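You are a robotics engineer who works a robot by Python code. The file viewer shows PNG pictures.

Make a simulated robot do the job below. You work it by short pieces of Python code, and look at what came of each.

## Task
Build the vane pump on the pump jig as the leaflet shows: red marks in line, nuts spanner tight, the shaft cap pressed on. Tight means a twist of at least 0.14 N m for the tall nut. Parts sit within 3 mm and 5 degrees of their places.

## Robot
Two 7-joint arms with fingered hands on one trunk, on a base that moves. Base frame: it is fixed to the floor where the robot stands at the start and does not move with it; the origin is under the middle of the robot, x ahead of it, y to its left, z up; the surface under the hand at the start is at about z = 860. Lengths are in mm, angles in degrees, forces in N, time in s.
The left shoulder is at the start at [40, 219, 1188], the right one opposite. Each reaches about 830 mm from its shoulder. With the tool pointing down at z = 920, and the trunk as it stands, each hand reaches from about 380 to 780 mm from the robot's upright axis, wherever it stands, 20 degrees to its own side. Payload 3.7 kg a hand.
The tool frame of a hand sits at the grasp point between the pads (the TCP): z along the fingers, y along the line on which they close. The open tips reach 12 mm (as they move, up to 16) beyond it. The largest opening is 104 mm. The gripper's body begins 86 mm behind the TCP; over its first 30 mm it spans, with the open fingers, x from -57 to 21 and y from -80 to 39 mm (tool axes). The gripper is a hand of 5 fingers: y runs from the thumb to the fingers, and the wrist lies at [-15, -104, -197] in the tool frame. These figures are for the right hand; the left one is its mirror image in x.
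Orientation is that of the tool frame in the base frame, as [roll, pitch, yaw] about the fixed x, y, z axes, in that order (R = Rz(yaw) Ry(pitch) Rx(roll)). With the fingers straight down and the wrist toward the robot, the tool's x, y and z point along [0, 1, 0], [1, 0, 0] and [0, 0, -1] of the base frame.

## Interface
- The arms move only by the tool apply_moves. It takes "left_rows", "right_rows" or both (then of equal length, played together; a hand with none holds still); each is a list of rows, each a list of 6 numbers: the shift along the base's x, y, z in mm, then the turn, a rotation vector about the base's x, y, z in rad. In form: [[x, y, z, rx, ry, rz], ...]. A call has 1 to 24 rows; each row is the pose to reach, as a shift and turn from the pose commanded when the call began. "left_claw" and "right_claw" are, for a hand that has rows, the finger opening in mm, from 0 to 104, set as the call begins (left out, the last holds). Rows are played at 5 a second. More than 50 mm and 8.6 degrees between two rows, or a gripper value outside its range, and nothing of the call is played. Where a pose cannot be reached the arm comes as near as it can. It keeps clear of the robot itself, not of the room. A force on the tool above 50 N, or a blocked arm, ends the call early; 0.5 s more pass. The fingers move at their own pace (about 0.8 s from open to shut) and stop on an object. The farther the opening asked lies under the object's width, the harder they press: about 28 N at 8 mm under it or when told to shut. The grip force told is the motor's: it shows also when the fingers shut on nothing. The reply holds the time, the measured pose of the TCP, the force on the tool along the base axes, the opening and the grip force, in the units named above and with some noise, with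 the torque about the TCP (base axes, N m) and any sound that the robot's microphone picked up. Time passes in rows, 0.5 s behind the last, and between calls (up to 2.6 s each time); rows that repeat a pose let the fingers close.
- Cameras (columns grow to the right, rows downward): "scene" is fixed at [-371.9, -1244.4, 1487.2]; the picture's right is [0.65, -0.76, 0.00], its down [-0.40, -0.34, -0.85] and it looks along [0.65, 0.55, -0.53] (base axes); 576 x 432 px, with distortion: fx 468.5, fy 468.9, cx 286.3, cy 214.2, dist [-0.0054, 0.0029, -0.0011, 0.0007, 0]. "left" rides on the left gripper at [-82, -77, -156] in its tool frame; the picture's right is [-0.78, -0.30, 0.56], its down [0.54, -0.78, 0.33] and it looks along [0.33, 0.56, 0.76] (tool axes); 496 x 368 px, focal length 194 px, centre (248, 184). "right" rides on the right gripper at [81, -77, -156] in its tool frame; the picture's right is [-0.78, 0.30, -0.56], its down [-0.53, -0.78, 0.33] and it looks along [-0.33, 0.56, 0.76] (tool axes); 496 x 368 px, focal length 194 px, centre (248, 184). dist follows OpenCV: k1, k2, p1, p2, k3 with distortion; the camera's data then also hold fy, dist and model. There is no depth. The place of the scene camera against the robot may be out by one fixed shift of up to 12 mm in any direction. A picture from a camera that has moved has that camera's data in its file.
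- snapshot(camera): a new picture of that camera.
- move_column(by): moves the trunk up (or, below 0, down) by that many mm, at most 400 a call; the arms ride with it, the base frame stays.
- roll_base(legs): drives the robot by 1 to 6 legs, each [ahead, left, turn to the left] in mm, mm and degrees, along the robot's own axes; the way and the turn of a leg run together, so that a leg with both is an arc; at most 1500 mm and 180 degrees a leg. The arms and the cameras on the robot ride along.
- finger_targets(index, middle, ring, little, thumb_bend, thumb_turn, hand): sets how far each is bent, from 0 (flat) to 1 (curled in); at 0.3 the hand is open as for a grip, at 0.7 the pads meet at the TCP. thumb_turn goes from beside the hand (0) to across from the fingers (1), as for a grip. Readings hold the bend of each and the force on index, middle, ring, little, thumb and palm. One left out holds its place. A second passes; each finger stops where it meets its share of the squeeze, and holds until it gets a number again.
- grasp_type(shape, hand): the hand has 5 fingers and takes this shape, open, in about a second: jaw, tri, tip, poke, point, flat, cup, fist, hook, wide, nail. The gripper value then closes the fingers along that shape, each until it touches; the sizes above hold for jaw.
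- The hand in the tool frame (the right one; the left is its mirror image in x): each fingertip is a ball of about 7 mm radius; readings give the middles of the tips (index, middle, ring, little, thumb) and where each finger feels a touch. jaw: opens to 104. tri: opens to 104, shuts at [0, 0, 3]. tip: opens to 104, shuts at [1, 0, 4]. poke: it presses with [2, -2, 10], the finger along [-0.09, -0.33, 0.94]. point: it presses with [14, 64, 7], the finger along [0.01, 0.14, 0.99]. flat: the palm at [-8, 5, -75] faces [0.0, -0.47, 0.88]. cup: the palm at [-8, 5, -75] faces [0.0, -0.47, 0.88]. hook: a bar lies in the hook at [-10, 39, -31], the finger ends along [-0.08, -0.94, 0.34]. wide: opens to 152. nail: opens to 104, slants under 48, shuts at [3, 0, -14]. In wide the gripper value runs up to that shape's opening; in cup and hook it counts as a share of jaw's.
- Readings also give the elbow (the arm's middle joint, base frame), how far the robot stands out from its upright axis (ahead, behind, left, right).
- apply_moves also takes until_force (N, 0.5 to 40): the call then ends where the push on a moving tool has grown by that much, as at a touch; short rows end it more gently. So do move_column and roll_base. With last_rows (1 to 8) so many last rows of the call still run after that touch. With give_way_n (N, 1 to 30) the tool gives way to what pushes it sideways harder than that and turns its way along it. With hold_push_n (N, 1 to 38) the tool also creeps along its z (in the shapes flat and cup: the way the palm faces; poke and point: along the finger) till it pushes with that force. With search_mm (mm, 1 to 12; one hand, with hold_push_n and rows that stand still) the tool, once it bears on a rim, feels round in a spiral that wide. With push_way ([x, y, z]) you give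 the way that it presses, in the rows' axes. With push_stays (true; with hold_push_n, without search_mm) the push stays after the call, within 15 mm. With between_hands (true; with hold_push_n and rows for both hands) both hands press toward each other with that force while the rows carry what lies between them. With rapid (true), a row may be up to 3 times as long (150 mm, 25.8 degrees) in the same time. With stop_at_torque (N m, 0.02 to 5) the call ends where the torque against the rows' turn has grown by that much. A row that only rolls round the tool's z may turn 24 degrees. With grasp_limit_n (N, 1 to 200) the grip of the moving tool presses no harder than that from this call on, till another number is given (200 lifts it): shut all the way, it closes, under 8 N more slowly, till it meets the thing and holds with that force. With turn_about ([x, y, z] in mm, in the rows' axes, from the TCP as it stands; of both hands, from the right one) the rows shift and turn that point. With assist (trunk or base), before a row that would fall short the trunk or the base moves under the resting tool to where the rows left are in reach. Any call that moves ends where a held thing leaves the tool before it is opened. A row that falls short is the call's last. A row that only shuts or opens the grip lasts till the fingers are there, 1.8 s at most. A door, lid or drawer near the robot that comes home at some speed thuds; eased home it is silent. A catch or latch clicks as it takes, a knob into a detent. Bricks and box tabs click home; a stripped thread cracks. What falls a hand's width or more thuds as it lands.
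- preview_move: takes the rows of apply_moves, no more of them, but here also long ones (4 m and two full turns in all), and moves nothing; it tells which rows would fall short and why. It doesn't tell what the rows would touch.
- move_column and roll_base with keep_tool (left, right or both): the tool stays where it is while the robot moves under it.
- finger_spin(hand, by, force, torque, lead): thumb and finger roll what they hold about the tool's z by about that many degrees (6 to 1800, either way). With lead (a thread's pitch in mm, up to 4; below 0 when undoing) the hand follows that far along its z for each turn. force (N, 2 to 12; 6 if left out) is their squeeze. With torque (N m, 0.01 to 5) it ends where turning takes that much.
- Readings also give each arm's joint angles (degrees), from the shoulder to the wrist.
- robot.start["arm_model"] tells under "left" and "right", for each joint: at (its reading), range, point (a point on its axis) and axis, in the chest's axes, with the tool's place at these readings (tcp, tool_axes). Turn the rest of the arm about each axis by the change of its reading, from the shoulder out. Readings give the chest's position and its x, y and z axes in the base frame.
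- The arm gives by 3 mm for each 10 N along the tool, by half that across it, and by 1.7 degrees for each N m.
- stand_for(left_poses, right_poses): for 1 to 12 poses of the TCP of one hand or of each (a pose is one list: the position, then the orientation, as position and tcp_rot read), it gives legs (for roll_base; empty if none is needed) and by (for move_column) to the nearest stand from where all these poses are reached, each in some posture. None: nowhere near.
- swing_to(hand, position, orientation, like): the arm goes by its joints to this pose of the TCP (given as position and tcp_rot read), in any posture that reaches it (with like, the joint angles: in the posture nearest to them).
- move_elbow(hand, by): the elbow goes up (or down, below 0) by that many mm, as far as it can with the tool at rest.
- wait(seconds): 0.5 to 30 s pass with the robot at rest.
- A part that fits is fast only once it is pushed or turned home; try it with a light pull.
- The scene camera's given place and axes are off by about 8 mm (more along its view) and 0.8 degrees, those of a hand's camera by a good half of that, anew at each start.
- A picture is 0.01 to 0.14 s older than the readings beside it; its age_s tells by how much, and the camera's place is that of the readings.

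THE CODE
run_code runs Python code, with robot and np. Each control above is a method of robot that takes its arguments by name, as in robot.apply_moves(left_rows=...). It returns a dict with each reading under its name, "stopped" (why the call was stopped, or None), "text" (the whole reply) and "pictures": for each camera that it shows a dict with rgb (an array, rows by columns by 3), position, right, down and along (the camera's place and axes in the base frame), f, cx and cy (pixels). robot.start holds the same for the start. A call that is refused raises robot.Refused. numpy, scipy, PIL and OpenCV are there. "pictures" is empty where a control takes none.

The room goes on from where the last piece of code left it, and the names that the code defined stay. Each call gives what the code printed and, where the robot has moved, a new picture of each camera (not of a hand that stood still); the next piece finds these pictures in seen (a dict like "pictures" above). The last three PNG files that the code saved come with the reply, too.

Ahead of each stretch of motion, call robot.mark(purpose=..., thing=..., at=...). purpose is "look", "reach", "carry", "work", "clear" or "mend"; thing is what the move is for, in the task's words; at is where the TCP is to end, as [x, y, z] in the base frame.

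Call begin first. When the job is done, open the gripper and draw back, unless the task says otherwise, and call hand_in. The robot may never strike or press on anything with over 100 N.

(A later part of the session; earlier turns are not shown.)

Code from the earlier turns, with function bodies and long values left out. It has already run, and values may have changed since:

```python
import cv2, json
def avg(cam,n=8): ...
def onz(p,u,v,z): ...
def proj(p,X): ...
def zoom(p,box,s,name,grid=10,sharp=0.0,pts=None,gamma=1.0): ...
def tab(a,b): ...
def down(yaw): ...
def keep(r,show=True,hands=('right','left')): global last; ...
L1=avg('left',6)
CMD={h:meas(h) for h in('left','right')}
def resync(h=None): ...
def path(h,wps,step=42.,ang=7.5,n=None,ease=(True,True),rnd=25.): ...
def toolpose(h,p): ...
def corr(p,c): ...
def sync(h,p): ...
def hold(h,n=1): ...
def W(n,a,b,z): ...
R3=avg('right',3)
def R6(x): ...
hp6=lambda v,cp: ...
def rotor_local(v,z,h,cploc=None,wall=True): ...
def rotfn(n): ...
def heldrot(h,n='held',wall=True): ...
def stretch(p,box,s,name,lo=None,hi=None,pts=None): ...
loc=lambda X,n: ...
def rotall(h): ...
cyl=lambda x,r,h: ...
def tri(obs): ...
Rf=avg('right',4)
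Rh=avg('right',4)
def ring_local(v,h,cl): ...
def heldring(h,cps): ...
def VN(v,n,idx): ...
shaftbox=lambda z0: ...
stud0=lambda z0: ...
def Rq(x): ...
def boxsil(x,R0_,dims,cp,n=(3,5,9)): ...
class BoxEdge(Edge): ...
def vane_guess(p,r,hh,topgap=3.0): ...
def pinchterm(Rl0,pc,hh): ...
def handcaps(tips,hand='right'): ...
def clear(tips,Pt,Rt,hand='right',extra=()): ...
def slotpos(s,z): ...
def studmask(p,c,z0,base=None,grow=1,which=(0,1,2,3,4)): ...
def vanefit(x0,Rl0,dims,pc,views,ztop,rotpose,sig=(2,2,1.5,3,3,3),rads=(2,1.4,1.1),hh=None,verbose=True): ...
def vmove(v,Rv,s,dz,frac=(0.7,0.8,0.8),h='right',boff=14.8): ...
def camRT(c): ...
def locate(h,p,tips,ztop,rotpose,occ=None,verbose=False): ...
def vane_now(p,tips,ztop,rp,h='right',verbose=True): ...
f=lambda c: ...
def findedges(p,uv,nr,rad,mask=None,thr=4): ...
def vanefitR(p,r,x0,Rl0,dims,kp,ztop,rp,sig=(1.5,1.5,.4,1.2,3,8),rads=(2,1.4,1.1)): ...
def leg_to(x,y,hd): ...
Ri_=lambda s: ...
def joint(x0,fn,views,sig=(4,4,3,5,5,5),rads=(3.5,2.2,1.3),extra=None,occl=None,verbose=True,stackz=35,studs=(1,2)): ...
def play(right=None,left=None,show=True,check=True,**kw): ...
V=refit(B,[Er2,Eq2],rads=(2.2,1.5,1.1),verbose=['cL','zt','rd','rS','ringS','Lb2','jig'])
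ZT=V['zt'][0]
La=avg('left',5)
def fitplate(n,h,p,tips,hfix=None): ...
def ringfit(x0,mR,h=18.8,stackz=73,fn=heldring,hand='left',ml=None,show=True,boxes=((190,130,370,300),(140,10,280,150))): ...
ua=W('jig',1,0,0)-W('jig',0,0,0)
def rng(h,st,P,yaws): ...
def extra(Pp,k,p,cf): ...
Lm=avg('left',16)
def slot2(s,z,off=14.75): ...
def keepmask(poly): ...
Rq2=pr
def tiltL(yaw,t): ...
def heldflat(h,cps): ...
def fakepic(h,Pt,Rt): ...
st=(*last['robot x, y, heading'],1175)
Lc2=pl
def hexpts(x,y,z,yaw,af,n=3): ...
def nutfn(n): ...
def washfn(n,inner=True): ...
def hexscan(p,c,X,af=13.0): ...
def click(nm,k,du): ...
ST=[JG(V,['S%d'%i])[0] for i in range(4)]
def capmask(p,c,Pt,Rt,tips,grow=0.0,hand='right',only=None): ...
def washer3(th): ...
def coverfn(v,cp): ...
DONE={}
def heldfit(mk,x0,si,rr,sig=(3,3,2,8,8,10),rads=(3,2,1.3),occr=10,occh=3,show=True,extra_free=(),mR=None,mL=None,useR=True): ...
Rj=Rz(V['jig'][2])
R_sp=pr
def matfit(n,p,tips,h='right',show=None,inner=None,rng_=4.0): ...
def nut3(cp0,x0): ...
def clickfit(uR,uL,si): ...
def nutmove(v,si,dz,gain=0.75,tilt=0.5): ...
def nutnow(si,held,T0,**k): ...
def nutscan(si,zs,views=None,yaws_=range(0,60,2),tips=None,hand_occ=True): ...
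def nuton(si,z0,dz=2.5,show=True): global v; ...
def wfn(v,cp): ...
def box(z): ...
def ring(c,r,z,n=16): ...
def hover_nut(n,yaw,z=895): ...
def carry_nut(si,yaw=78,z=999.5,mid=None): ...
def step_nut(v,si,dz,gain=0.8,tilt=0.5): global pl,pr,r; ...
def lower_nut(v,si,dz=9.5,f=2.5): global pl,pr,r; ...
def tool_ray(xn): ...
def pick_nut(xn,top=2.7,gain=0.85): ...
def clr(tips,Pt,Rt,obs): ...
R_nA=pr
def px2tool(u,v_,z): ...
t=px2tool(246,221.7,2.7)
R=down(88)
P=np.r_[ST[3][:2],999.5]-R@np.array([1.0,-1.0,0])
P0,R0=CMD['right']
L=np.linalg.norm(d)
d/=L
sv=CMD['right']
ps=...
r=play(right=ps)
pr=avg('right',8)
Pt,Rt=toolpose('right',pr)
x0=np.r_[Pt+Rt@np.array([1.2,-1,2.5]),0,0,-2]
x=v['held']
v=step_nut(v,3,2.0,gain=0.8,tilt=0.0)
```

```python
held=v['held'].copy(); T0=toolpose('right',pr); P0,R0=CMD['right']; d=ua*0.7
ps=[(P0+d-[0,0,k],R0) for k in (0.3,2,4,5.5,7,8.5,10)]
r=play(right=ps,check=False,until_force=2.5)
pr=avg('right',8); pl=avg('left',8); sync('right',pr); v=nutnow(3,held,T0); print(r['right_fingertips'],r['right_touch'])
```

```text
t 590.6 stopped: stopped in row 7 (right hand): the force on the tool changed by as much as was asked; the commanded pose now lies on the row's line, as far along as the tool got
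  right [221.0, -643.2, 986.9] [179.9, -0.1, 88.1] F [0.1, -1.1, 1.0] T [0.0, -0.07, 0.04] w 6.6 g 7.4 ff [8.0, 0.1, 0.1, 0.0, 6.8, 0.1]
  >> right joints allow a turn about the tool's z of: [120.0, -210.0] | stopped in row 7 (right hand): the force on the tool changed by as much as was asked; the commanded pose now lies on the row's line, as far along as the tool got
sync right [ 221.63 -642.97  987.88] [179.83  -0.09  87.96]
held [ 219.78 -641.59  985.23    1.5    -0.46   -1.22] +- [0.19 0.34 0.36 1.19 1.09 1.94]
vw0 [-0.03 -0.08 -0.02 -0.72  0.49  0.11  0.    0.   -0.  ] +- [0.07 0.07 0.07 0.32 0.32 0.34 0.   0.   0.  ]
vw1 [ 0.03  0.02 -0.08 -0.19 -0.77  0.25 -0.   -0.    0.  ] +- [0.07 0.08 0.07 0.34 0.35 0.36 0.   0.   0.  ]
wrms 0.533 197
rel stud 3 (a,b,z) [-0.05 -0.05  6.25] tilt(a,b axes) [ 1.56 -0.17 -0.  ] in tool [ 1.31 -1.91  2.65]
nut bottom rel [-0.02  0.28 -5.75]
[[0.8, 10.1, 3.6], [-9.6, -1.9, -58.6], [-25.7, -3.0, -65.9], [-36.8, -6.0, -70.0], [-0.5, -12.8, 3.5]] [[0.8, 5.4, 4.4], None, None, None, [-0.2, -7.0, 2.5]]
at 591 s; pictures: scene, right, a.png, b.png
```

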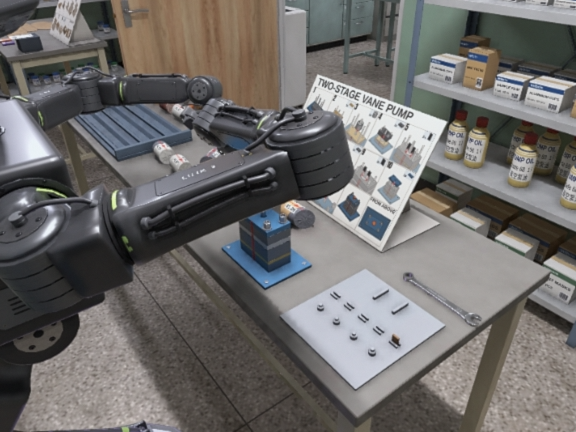

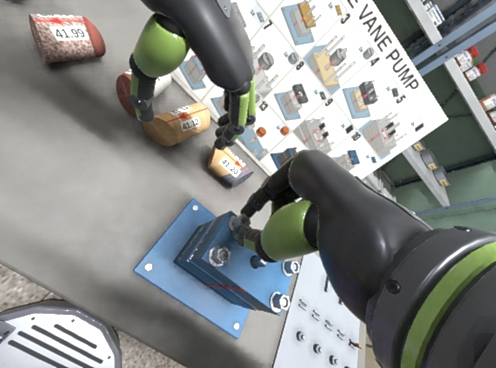

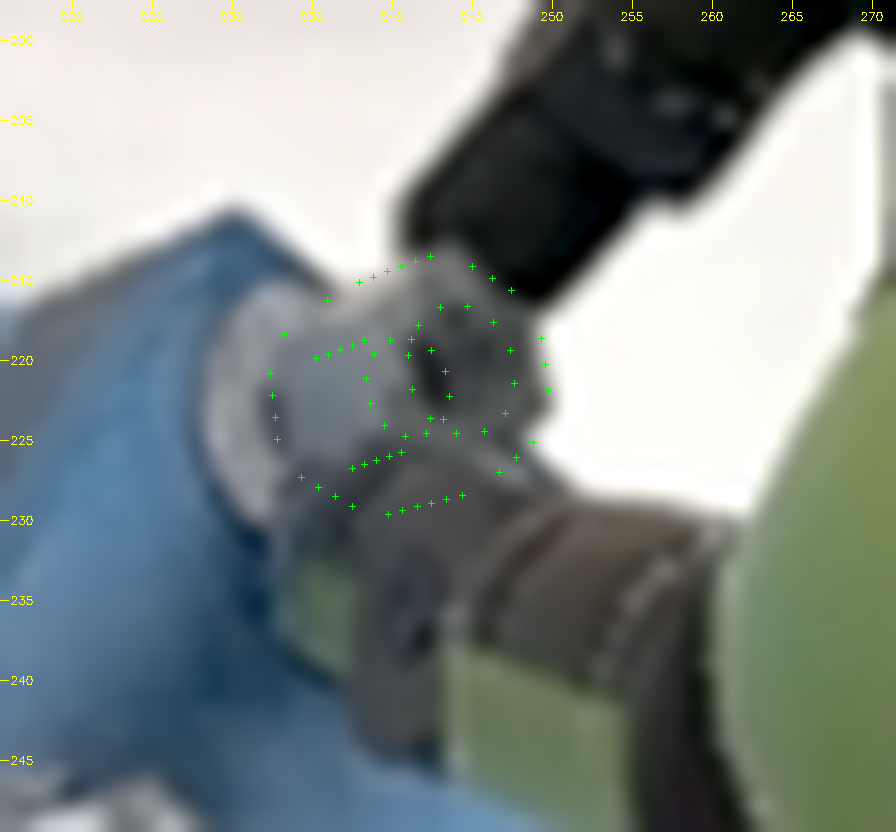

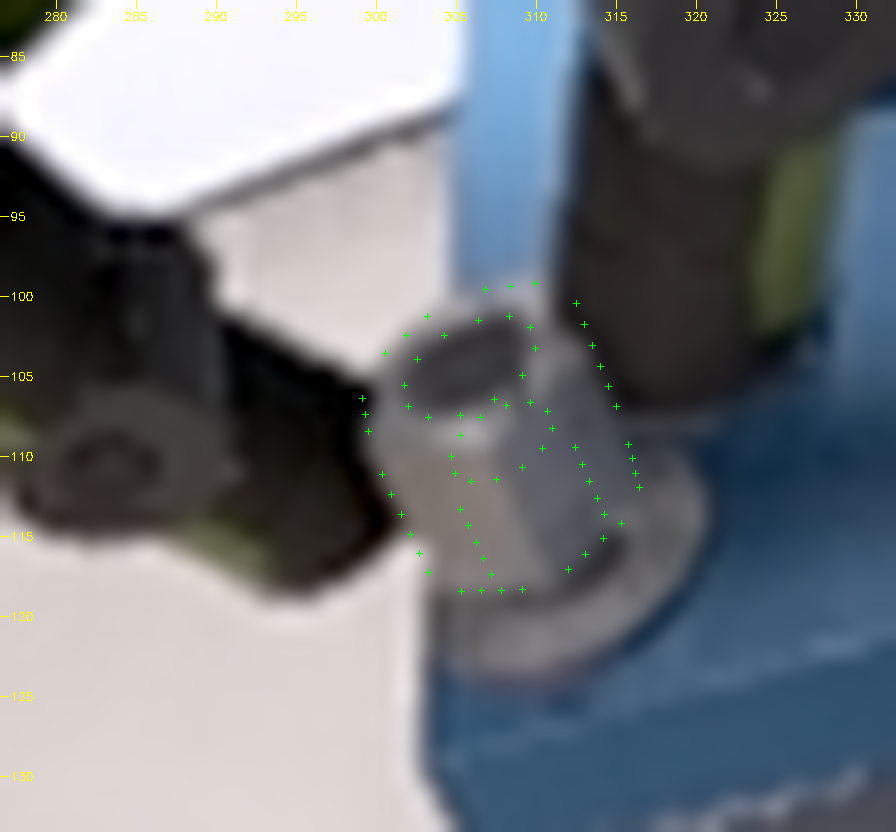

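```python
robot.mark(purpose='work',thing='tall nut',at=[float(ST[3][0]),float(ST[3][1]),983.])
r=keep(robot.finger_spin(hand='right',by=1280,force=6,lead=1.25),hands=('right',))
print(r['text'][-130:], r['right_fingertips'], r.get('right_touch'))
pr=avg('right',8); pl=avg('left',8); sync('right',pr)
x=nuton(3,981.5,dz=3)
```

```text
t 657.8 stopped: None
  right [217.7, -636.0, 982.0] [179.4, -0.2, 79.7] F [1.4, -0.3, -0.1] T [0.0, 0.0, -0.01] w 18.8 g 0.1 ff [1.3, 0.0, 0.0, 0.0, 0.0, 0.1]
68.7]
chest axes: [[0.9757, -0.2189, -0.0029], [0.2189, 0.9757, -0.001], [0.0031, 0.0003, 1.0]]
fingers rolled: 1280.0
strokes: 27 [[-0.1, 16.0, 4.4], [-9.3, -3.9, -47.0], [-25.1, -7.4, -56.0], [-35.6, -7.8, -62.4], [-0.3, -15.9, 3.1]] [[-1.2, 10.8, 4.3], None, None, None, None]
sync right [ 217.3  -635.34  983.25] [179.44  -0.21  79.83]
scan 12.07 981.3 42
held [ 219.75 -641.46  980.78   -0.17   -0.13   40.34] +- [0.16 0.29 0.32 0.64 0.63 2.86]
vw0 [ 0.04 -0.08  0.06 -0.28  0.61  0.47  0.    0.   -0.  ] +- [0.08 0.08 0.07 0.34 0.34 0.37 0.   0.   0.  ]
vw1 [ 0.11  0.04 -0.05 -0.47 -0.48  0.19 -0.   -0.    0.  ] +- [0.08 0.08 0.07 0.34 0.35 0.36 0.   0.   0.  ]
wrms 0.515 193
rel stud 3 (a,b,z) [-0.11  0.07  1.8 ] tilt(a,b axes) [-0.01 -0.21 -0.  ] in tool [-5.61  3.46  2.49]
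nut top 980.78 yaw 40.3
at 658 s; pictures: scene, right, a.png, b.png
```

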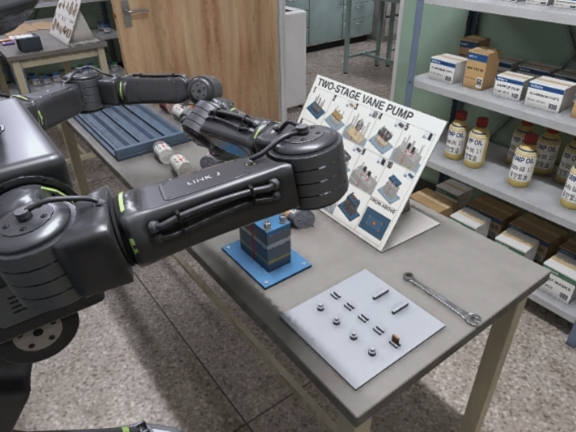

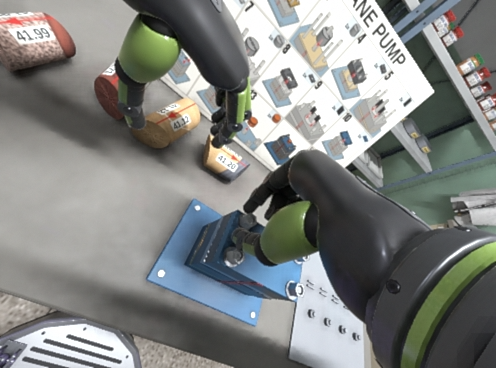

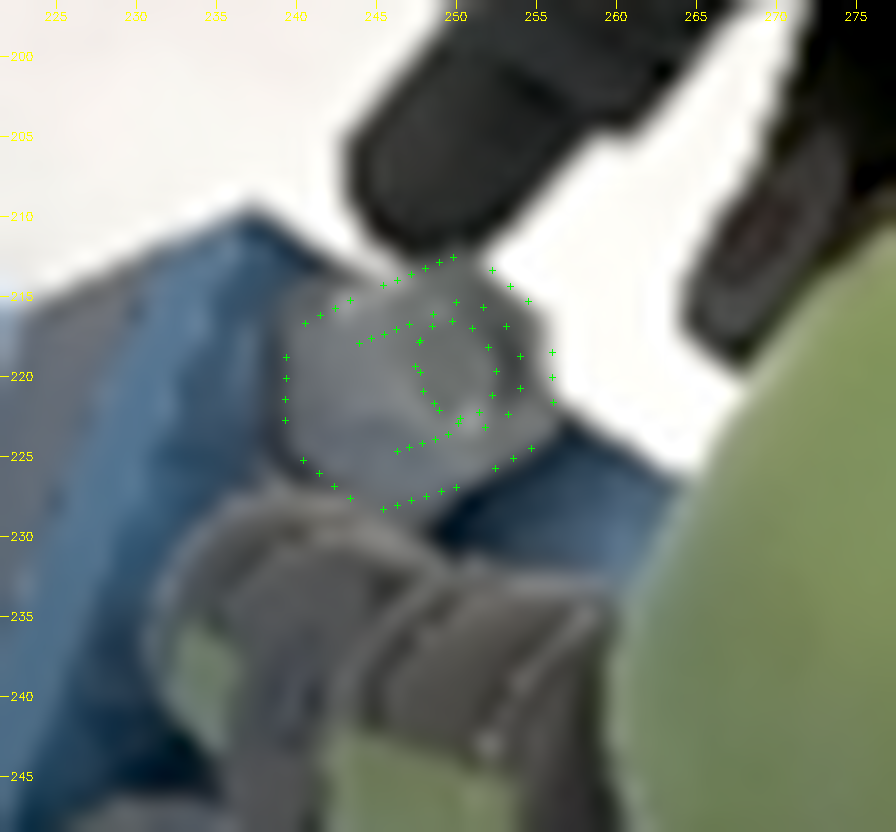

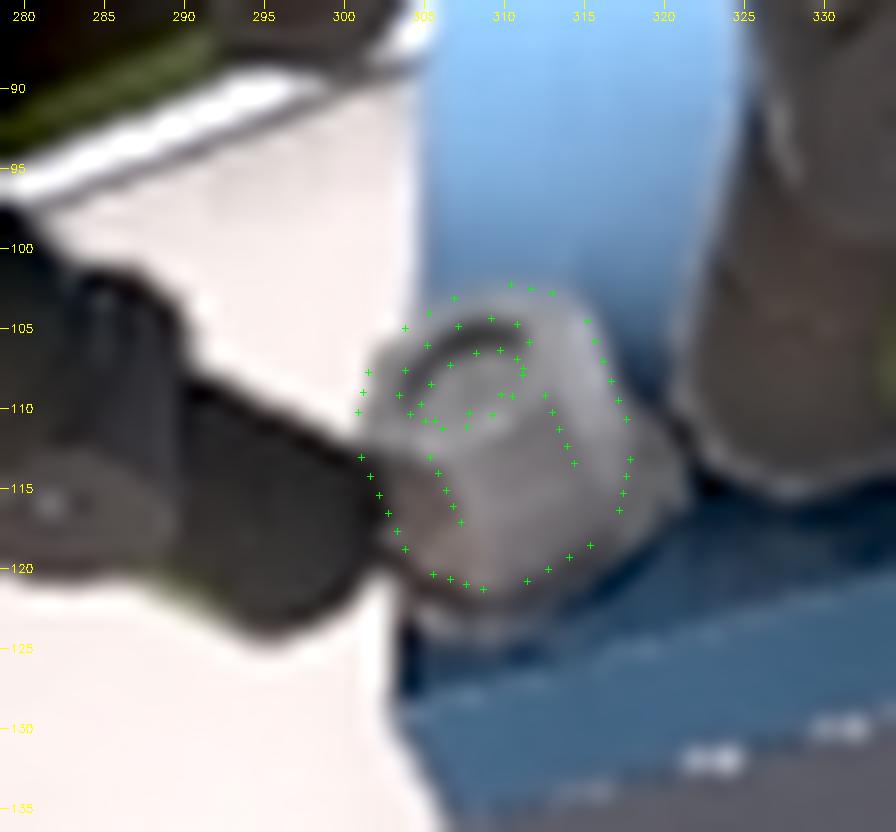

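```python
DONE[3]=14
ps_=avg('scene',12)
zoom(ps_,(395,260,495,335),10,'a.png',sharp=0.6)
cands={}
for k,val in list(globals().items()):
    if isinstance(val,dict) and 'rgbf' in val and 'position' in val and val['rgbf'].shape[1]==496:
        try:
            uv=proj(val,np.array([[328,-946,863.],[301,-1096,863.]])); d=(np.array([[328,-946,863.],[301,-1096,863.]])-val['position'])@val['along']
            if (d>0).all() and ((uv[:,0]>0)&(uv[:,0]<496)&(uv[:,1]>0)&(uv[:,1]<368)).any():
                print(k,np.round(uv).tolist(),np.round(d), np.round(np.linalg.norm(uv[0]-uv[1])))
        except Exception as e: pass
```

```text
p [[260.0, 89.0], [266.0, 55.0]] [497. 566.] 35.0
Rc [[322.0, 313.0], [351.0, 337.0]] [606. 641.] 37.0
L1 [[346.0, 158.0], [416.0, 129.0]] [507. 441.] 75.0
c [[310.0, 130.0], [353.0, 198.0]] [361. 368.] 80.0
pr [[332.0, 226.0], [368.0, 253.0]] [467. 517.] 45.0
pl [[259.0, 89.0], [266.0, 54.0]] [493. 562.] 35.0
R2 [[232.0, 166.0], [302.0, 203.0]] [294. 357.] 79.0
L2 [[229.0, 96.0], [225.0, 64.0]] [534. 606.] 32.0
R3 [[250.0, 149.0], [326.0, 194.0]] [249. 312.] 89.0
R4 [[232.0, 163.0], [304.0, 201.0]] [284. 348.] 81.0
R5 [[288.0, 192.0], [329.0, 220.0]] [453. 507.] 50.0
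L5 [[229.0, 96.0], [225.0, 64.0]] [535. 607.] 32.0
R6_ [[314.0, 210.0], [351.0, 237.0]] [472. 524.] 46.0
L6 [[229.0, 96.0], [225.0, 64.0]] [535. 607.] 32.0
R7 [[352.0, 202.0], [392.0, 235.0]] [400. 449.] 52.0
L7 [[229.0, 96.0], [225.0, 64.0]] [536. 607.] 32.0
L8 [[229.0, 96.0], [225.0, 64.0]] [536. 608.] 32.0
R8 [[313.0, 214.0], [352.0, 241.0]] [472. 521.] 47.0
Ra [[251.0, 286.0], [244.0, 417.0]] [321. 255.] 131.0
Rc_ [[320.0, 250.0], [356.0, 291.0]] [458. 483.] 55.0
cR_ [[305.0, 206.0], [346.0, 234.0]] [435. 489.] 50.0
cL_ [[261.0, 85.0], [267.0, 50.0]] [488. 556.] 36.0
Rd [[344.0, 201.0], [381.0, 232.0]] [414. 468.] 49.0
c2 [[230.0, 167.0], [299.0, 203.0]] [298. 361.] 78.0
c1 [[310.0, 192.0], [348.0, 214.0]] [459. 522.] 44.0
Re [[318.0, 247.0], [353.0, 287.0]] [457. 486.] 54.0
Le [[229.0, 95.0], [225.0, 63.0]] [534. 606.] 32.0
Rf [[126.0, 221.0], [42.0, 472.0]] [182. 115.] 264.0
Rg_ [[126.0, 216.0], [3.0, 569.0]] [147.  81.] 374.0
Rh [[127.0, 218.0], [39.0, 475.0]] [178. 112.] 271.0
Ri [[311.0, 209.0], [348.0, 234.0]] [480. 534.] 45.0
Li [[229.0, 96.0], [225.0, 64.0]] [534. 606.] 32.0
Lj [[230.0, 97.0], [227.0, 65.0]] [538. 610.] 32.0
cj [[308.0, 209.0], [344.0, 235.0]] [483. 538.] 45.0
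cjl [[232.0, 94.0], [228.0, 61.0]] [535. 606.] 32.0
Rk [[276.0, 164.0], [331.0, 205.0]] [340. 394.] 68.0
Lk [[230.0, 97.0], [226.0, 65.0]] [537. 610.] 32.0
Rk2 [[276.0, 164.0], [331.0, 206.0]] [341. 394.] 68.0
Rm [[195.0, 288.0], [100.0, 450.0]] [273. 181.] 188.0
Rn [[250.0, 135.0], [314.0, 186.0]] [307. 357.] 82.0
Ln [[230.0, 96.0], [226.0, 64.0]] [534. 606.] 32.0
Ro [[259.0, 123.0], [326.0, 179.0]] [284. 336.] 87.0
Lo [[230.0, 97.0], [226.0, 65.0]] [538. 610.] 32.0
Rp [[311.0, 203.0], [349.0, 229.0]] [462. 518.] 46.0
Lp [[230.0, 97.0], [226.0, 65.0]] [536. 608.] 32.0
co [[291.0, 224.0], [327.0, 244.0]] [506. 566.] 41.0
Rq_ [[317.0, 214.0], [355.0, 240.0]] [458. 513.] 46.0
Lq [[229.0, 96.0], [225.0, 64.0]] [535. 607.] 32.0
Rr_ [[297.0, 226.0], [334.0, 249.0]] [495. 550.] 44.0
Lr [[230.0, 96.0], [226.0, 64.0]] [535. 607.] 32.0
Rs_ [[262.0, 145.0], [322.0, 191.0]] [319. 373.] 76.0
Rt_ [[267.0, 138.0], [329.0, 188.0]] [304. 357.] 79.0
Ru [[269.0, 139.0], [331.0, 188.0]] [302. 356.] 79.0
Lv1 [[185.0, 134.0], [168.0, 122.0]] [599. 698.] 21.0
Rw [[250.0, 286.0], [242.0, 417.0]] [321. 254.] 131.0
La [[305.0, 87.0], [355.0, 21.0]] [390. 375.] 83.0
Lprev [[375.0, 49.0], [491.0, -59.0]] [297. 238.] 159.0
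Lm [[415.0, 100.0], [609.0, 37.0]] [277. 196.] 204.0
cRm [[195.0, 287.0], [102.0, 447.0]] [277. 184.] 185.0
cLm [[420.0, 93.0], [625.0, 25.0]] [271. 188.] 216.0
cRn [[248.0, 136.0], [311.0, 187.0]] [311. 362.] 81.0
Rq2 [[240.0, 107.0], [312.0, 168.0]] [274. 324.] 94.0
Rs2 [[264.0, 280.0], [269.0, 400.0]] [334. 274.] 120.0
Lc2 [[360.0, 61.0], [463.0, -19.0]] [310. 269.] 130.0
L_clear [[260.0, 89.0], [266.0, 55.0]] [492. 561.] 35.0
R_sp [[88.0, 3.0], [224.0, 45.0]] [180. 276.] 142.0
L_wash [[259.0, 89.0], [266.0, 54.0]] [493. 561.] 35.0
cLc [[261.0, 85.0], [268.0, 50.0]] [488. 556.] 36.0
cRc [[327.0, 210.0], [362.0, 235.0]] [493. 546.] 43.0
R_nA [[339.0, 356.0], [312.0, 595.0]] [242. 149.] 241.0
at 658 s; pictures: a.png
```

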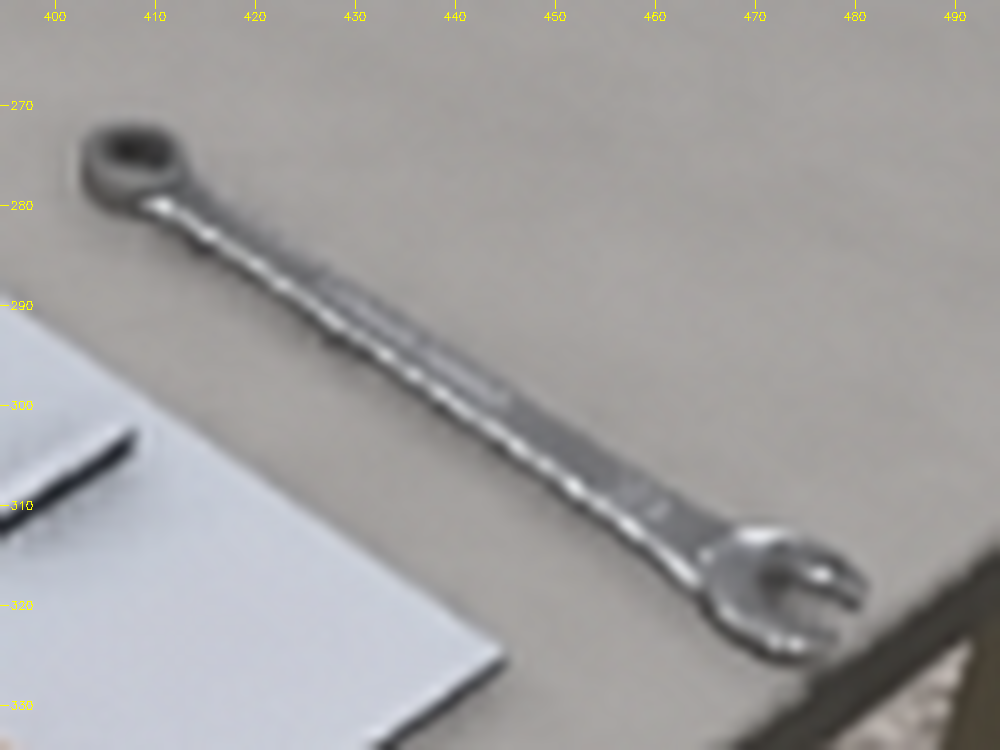

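```python
zoom(Rf,(10,195,170,368),6,'a.png',sharp=0.4)
zoom(R_sp,(60,0,260,80),5,'b.png',sharp=0.4)
zoom(Lm,(390,40,496,130),9,'c.png',sharp=0.4)
```

```text
at 658 s; pictures: a.png, b.png, c.png
```

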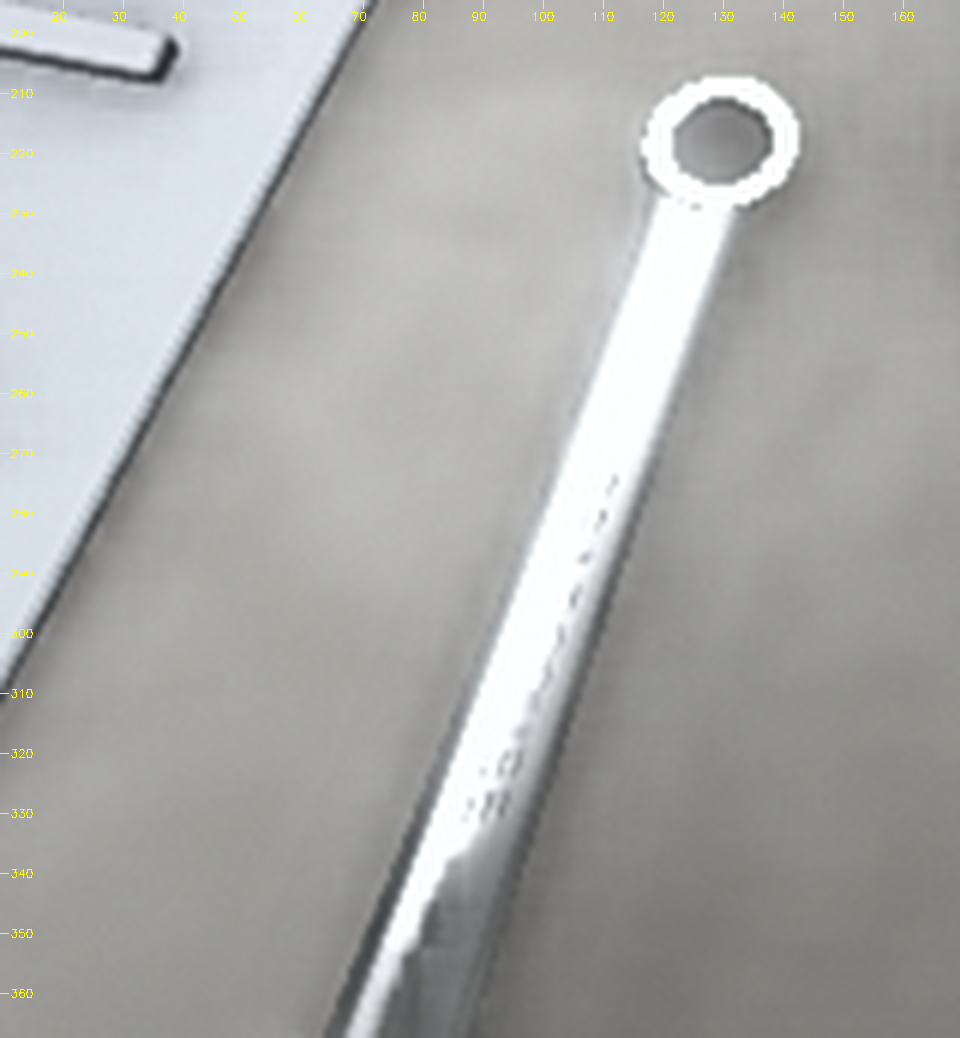

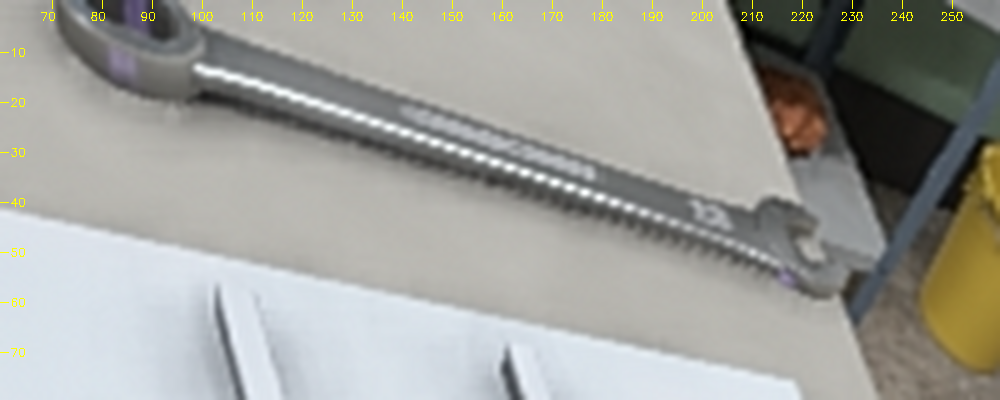

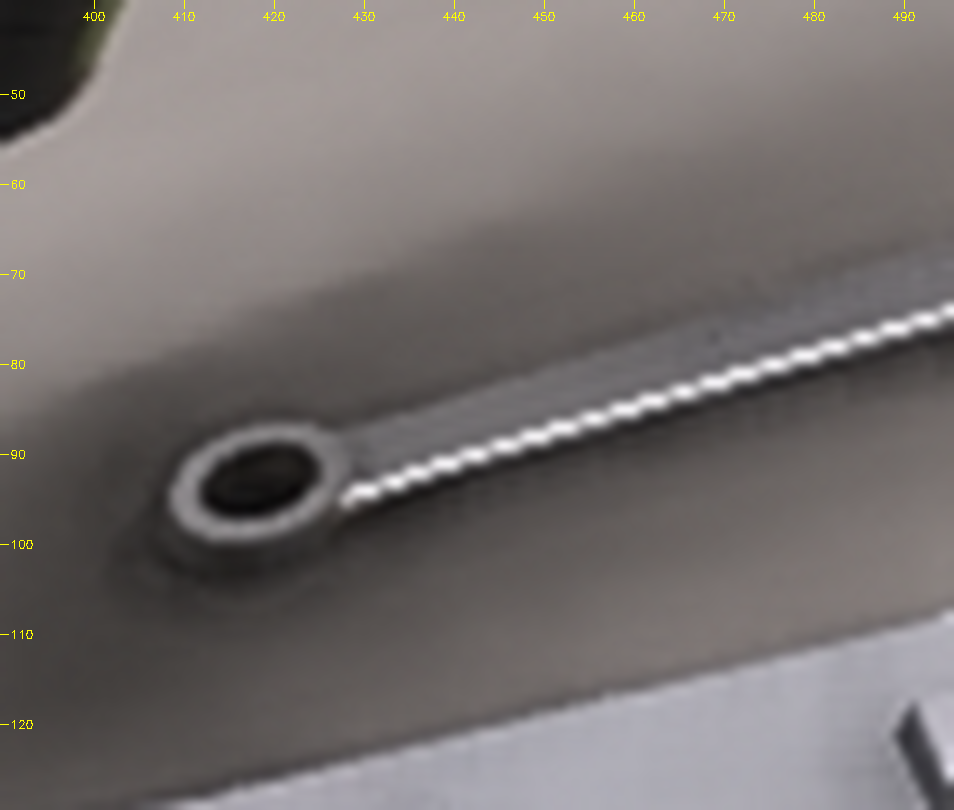

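```python
def topview(p,c,cen,ang,L,Wd,z,s=6):
    e1=np.array([np.cos(np.radians(ang)),np.sin(np.radians(ang)),0]); e2=np.array([-e1[1],e1[0],0])
    uu,vv=np.meshgrid(np.arange(-L,L,1/s),np.arange(Wd,-Wd,-1/s))
    X=np.r_[cen,z]+uu[...,None]*e1+vv[...,None]*e2
    uv=proj(c,X.reshape(-1,3)).reshape(uu.shape+(2,)).astype(np.float32)
    im=cv2.remap(p['rgbf'].astype(np.float32),uv[...,0],uv[...,1],cv2.INTER_CUBIC)
    im=np.clip(im,0,255).astype(np.uint8).copy()
    for t in range(-int(L//10)*10,int(L)+1,10):
        x=int((t+L)*s); cv2.line(im,(x,0),(x,6),(255,255,0),1); cv2.putText(im,str(t),(x-10,17),0,0.33,(255,255,0),1)
    for t in range(-int(Wd//10)*10,int(Wd)+1,10):
        y=int((Wd-t)*s); cv2.line(im,(0,y),(8,y),(255,255,0),1); cv2.putText(im,str(t),(10,y+3),0,0.33,(255,255,0),1)
    return im
from PIL import Image
cen=np.array([314.5,-1021.]); ang=80
ims=[topview(p_,corr(p_,V[cn]),cen,ang,95,20,z) for p_,cn,z in [(ps_,'cS',865.5),(Rf,'cR',866),(Rh,'cR',866),(R_sp,'cR',865.5),(Lm,'cL',866)]]
Image.fromarray(np.vstack(ims)).save('a.png')
ims=[topview(p_,corr(p_,V[cn]),cen,ang,95,20,z) for p_,cn,z in [(R3,'cR',865.5),(Rq2,'cR',865.5),(La,'cL',865.5),(Lc2,'cL',865.5),(L1,'cL',865.5)]]
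Image.fromarray(np.vstack(ims)).save('b.png')
```

```text
at 658 s; pictures: a.png, b.png
```

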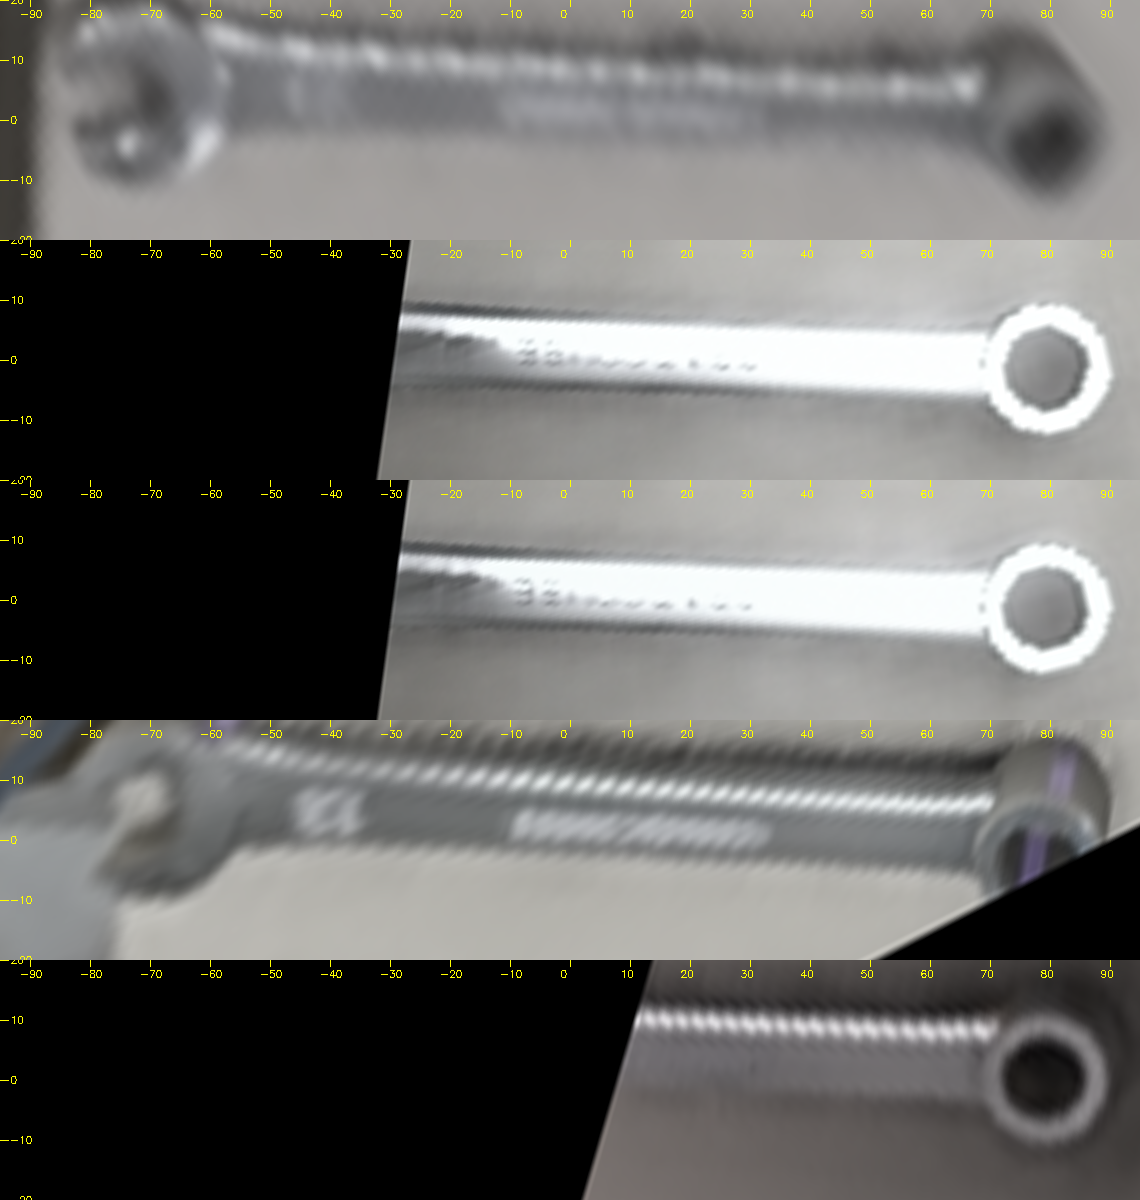

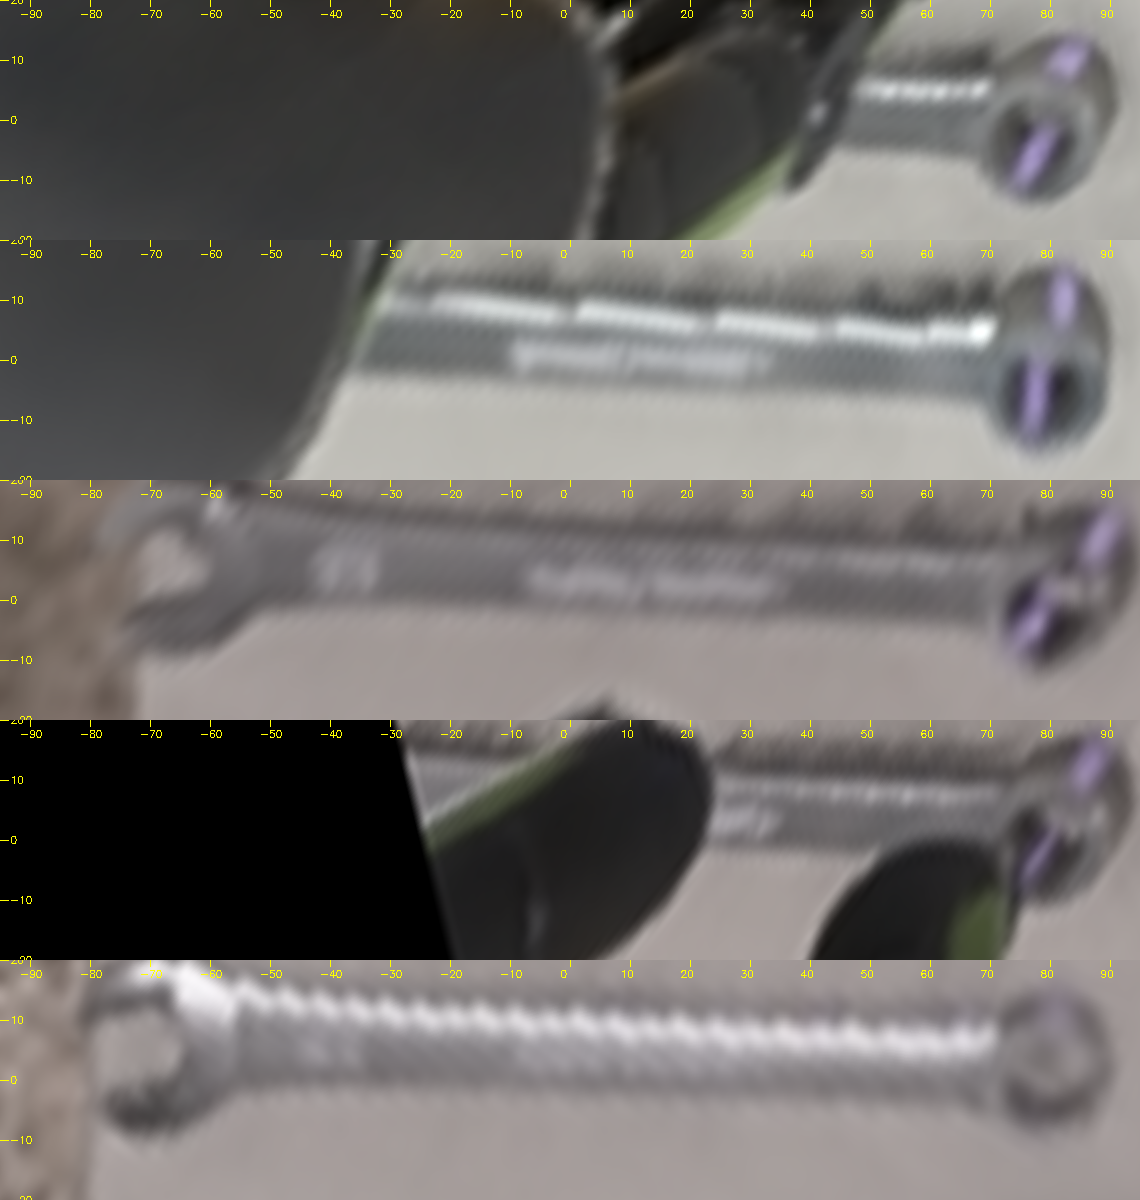

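```python
G=np.array([314.5-3*0.17-2.7,-1021-3+0.5,854.])
print(loc(G,'jig'))
for h in ('right','left'):
    for yw in (77.5,-102.5):
        kw={h+'_poses':[[*G,180,0,yw]]}
        try: print(h,yw,{k:val for k,val in robot.stand_for(**kw).items() if k in('legs','by','text')})
        except Exception as e: print(h,yw,e)
ys=list(range(-90,280,10))
for nm,P in [('sp',G),('a-90',W('jig',-89,0,0)*[1,1,0]+[0,0,970]),('a+90',W('jig',89,0,0)*[1,1,0]+[0,0,970]),('b-110',W('jig',0,-110,0)*[1,1,0]+[0,0,970]),('b+110',W('jig',0,110,0)*[1,1,0]+[0,0,970])]:
    for h in('right','left'):
        m=rng(h,st,P,ys); print(nm,h,[(y,k) for y,k in zip(ys,m) if k>=0][::1][:1],[(y,k) for y,k in zip(ys,m) if k>=0][-1:],max(m))
```

```text
(-232.9, -553.6, -12.8, 1175) (h, st, P, yaws)
[ 188.09 -313.42   -6.17]
right 77.5 {'text': 'legs: [[75.0, 0.0, 0.0]]\nby: 0.0', 'legs': [[75.0, 0.0, 0.0]], 'by': 0.0}
right -102.5 {'text': 'legs: [[225.0, -75.0, 0.0]]\nby: 0.0', 'legs': [[225.0, -75.0, 0.0]], 'by': 0.0}
left 77.5 {'text': 'legs: [[75.0, -225.0, 0.0], [0.0, 0.0, -15.0]]\nby: -100.0', 'legs': [[75.0, -225.0, 0.0], [0.0, 0.0, -15.0]], 'by': -100.0}
left -102.5 {'text': 'legs: [[150.0, -150.0, 0.0], [0.0, 0.0, -60.0]]\nby: 0.0', 'legs': [[150.0, -150.0, 0.0], [0.0, 0.0, -60.0]], 'by': 0.0}
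sp right [(-20, 19)] [(130, 29)] 66
sp left [] [] -1
a-90 right [(-30, 2)] [(240, 33)] 37
a-90 left [(-90, 17)] [(270, 17)] 39
a+90 right [(-40, 2)] [(230, 2)] 52
a+90 left [(-60, 9)] [(160, 3)] 44
b-110 right [(-40, 2)] [(240, 8)] 44
b-110 left [(-70, 7)] [(120, 2)] 31
b+110 right [(-10, 2)] [(240, 9)] 42
b+110 left [(-90, 8)] [(270, 8)] 41
at 658 s; pictures: scene
```

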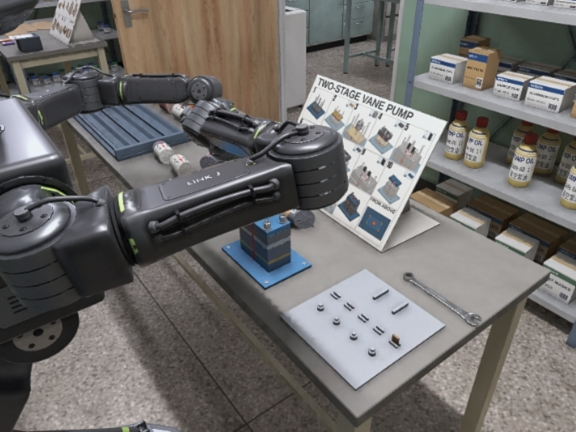

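```python
import time; t0=time.time()
for a in (-345,):
  for b in (-100,-250,-400):
    for hd in (-70,-55,-40,-12,15,30):
        x,y=tab(a,b)[:2]
        out=[rng('right',(x,y,hd,cz),G,[257.5])[0] for cz in (1175,1080)]
        out2=[rng('left',(x,y,hd,cz),G,[77.5])[0] for cz in (1175,1080)]
        print(a,b,hd,'R257',out,'L77',out2)
print(time.time()-t0)
```

```text
-345 -100 -70 R257 [-1, -1] L77 [18, 13]
-345 -100 -55 R257 [-1, -1] L77 [20, 18]
-345 -100 -40 R257 [-1, -1] L77 [25, 23]
-345 -100 -12 R257 [-1, -1] L77 [-1, -1]
-345 -100 15 R257 [11, 2] L77 [-1, -1]
-345 -100 30 R257 [17, 2] L77 [-1, -1]
-345 -250 -70 R257 [-1, -1] L77 [11, 5]
-345 -250 -55 R257 [-1, -1] L77 [21, 16]
-345 -250 -40 R257 [-1, -1] L77 [24, 22]
-345 -250 -12 R257 [-1, -1] L77 [28, 29]
-345 -250 15 R257 [18, 6] L77 [-1, -1]
-345 -250 30 R257 [19, 9] L77 [-1, -1]
-345 -400 -70 R257 [-1, -1] L77 [4, -1]
-345 -400 -55 R257 [-1, -1] L77 [10, 4]
-345 -400 -40 R257 [-1, -1] L77 [19, 14]
-345 -400 -12 R257 [-1, -1] L77 [39, 34]
-345 -400 15 R257 [16, 4] L77 [18, 19]
-345 -400 30 R257 [24, 10] L77 [-1, -1]
1.8172123432159424
at 658 s; pictures: none, as the robot has not moved
```

```python
zoom(R_nA,(0,60,200,230),5,'a.png')
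zoom(ps_,(250,330,576,432),3,'b.png')
c=corr(pl,V['cL'])
for k in ['Rq2','R3','Rs_','Rt_','Ru','Ro']:
    pass
zoom(ps_,(270,70,450,255),6,'c.png',sharp=0.6)
print({k:robot.start[k] for k in robot.start if 'position' in k or 'rot' in k or 'stands' in k})
```

```text
{'left_position': [356.5, -57.5, 1213.4], 'left_tcp_rot': [-180.0, 0.0, 90.0], 'right_position': [316.6, -424.3, 1169.4], 'right_tcp_rot': [180.0, -0.1, 89.9], 'stands out': [432.0, 327.0, 304.0, 595.0], 'chest position': [0.6, -1.3, 1187.7]}
at 658 s; pictures: a.png, b.png, c.png
```

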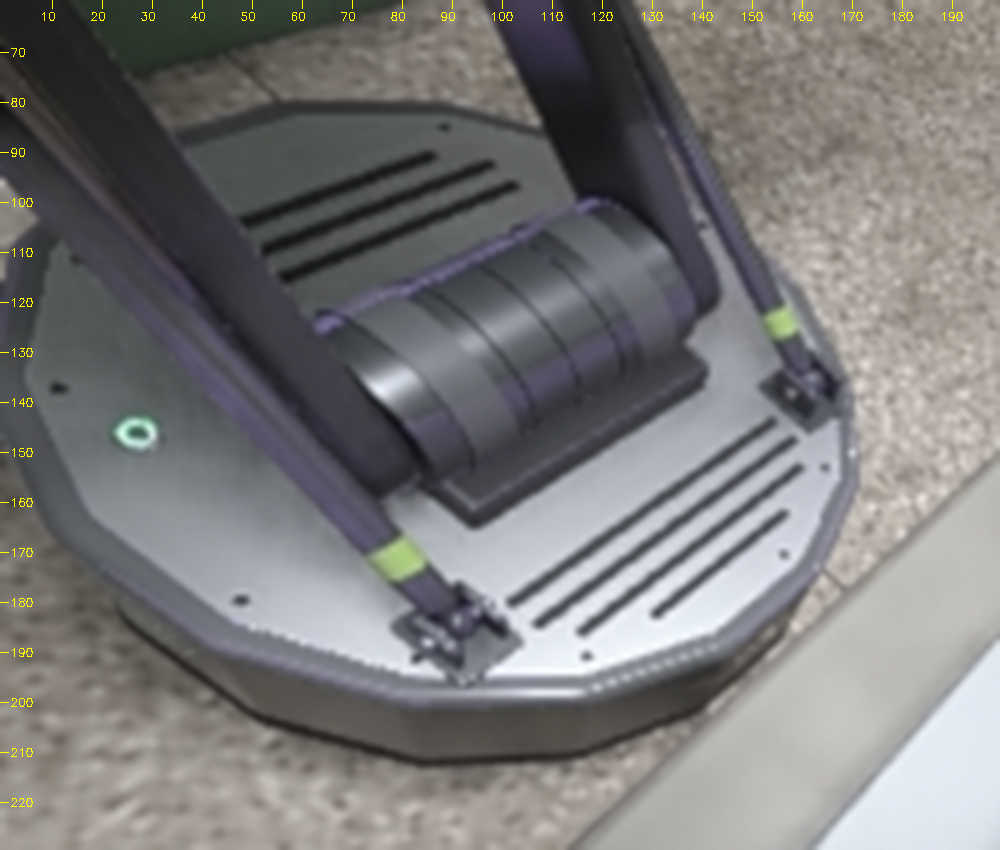

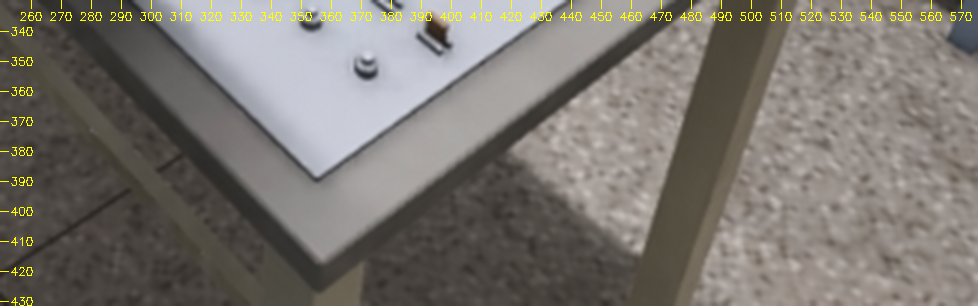

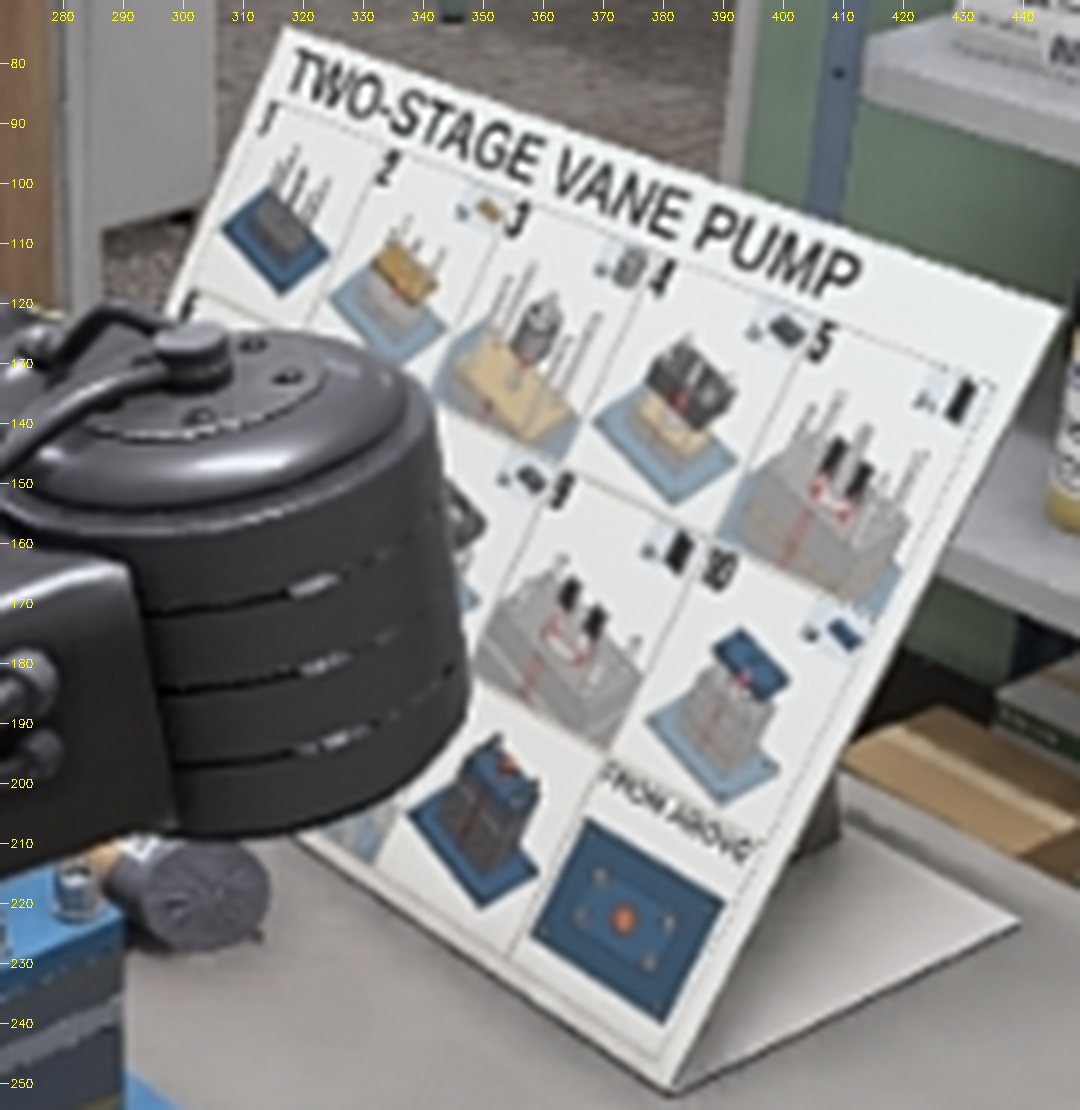

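```python
c=corr(R_nA,V['cR'])
pts=[(2,150),(8,165),(45,192),(82,200),(113,200),(142,189),(163,170),(171,150),(168,132),(60,80),(90,80)]
for z in (150,200,250,300):
    X=np.array([onz(c,u,v_,z) for u,v_ in pts]); print(z,np.round(np.linalg.norm(X[:,:2]-[-232.9,-553.6],axis=1)))
cS=corr(ps_,V['cS']); print('corner',loc(onz(cS,356,417,ZT),'jig'),'far corner',loc(onz(cS,547,268,ZT),'jig'))
X=W('jig',235,140,0)*[1,1,0]+[0,0,905]
best=[]
for k,val in list(globals().items()):
    if isinstance(val,dict) and 'rgbf' in val and 'position' in val and val['rgbf'].shape[1]==496:
        d=(X-val['position'])@val['along']; uv=proj(val,X[None])[0]
        if d>0 and 30<uv[0]<470 and 20<uv[1]<350: best.append((round(d),k,np.round(uv).tolist()))
print(sorted(best)[:15])
```

```text
150 [264. 261. 242. 228. 230. 233. 254. 287. 309. 333. 345.]
200 [255. 256. 249. 241. 243. 241. 251. 271. 283. 291. 300.]
250 [248. 255. 258. 254. 257. 251. 250. 257. 258. 249. 254.]
300 [244. 255. 268. 268. 270. 261. 252. 247. 237. 207. 209.]
corner [-110.8  -394.22    0.  ] far corner [ 436.58 -386.96    0.  ]
[(241, 'Ly', [298.0, 40.0]), (247, 'Lw', [304.0, 48.0]), (280, 'R7', [223.0, 32.0]), (281, 'Rd', [219.0, 33.0]), (305, 'c1', [172.0, 58.0]), (305, 'cR_', [170.0, 56.0]), (321, 'R5', [152.0, 45.0]), (324, 'cL_', [191.0, 225.0]), (325, 'L_clear', [190.0, 229.0]), (325, 'cLc', [191.0, 225.0]), (327, 'L_wash', [190.0, 228.0]), (327, 'Rp', [186.0, 65.0]), (327, 'pl', [189.0, 227.0]), (329, 'Lv1', [236.0, 211.0]), (331, 'p', [191.0, 226.0])]
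at 658 s; pictures: none, as the robot has not moved
```

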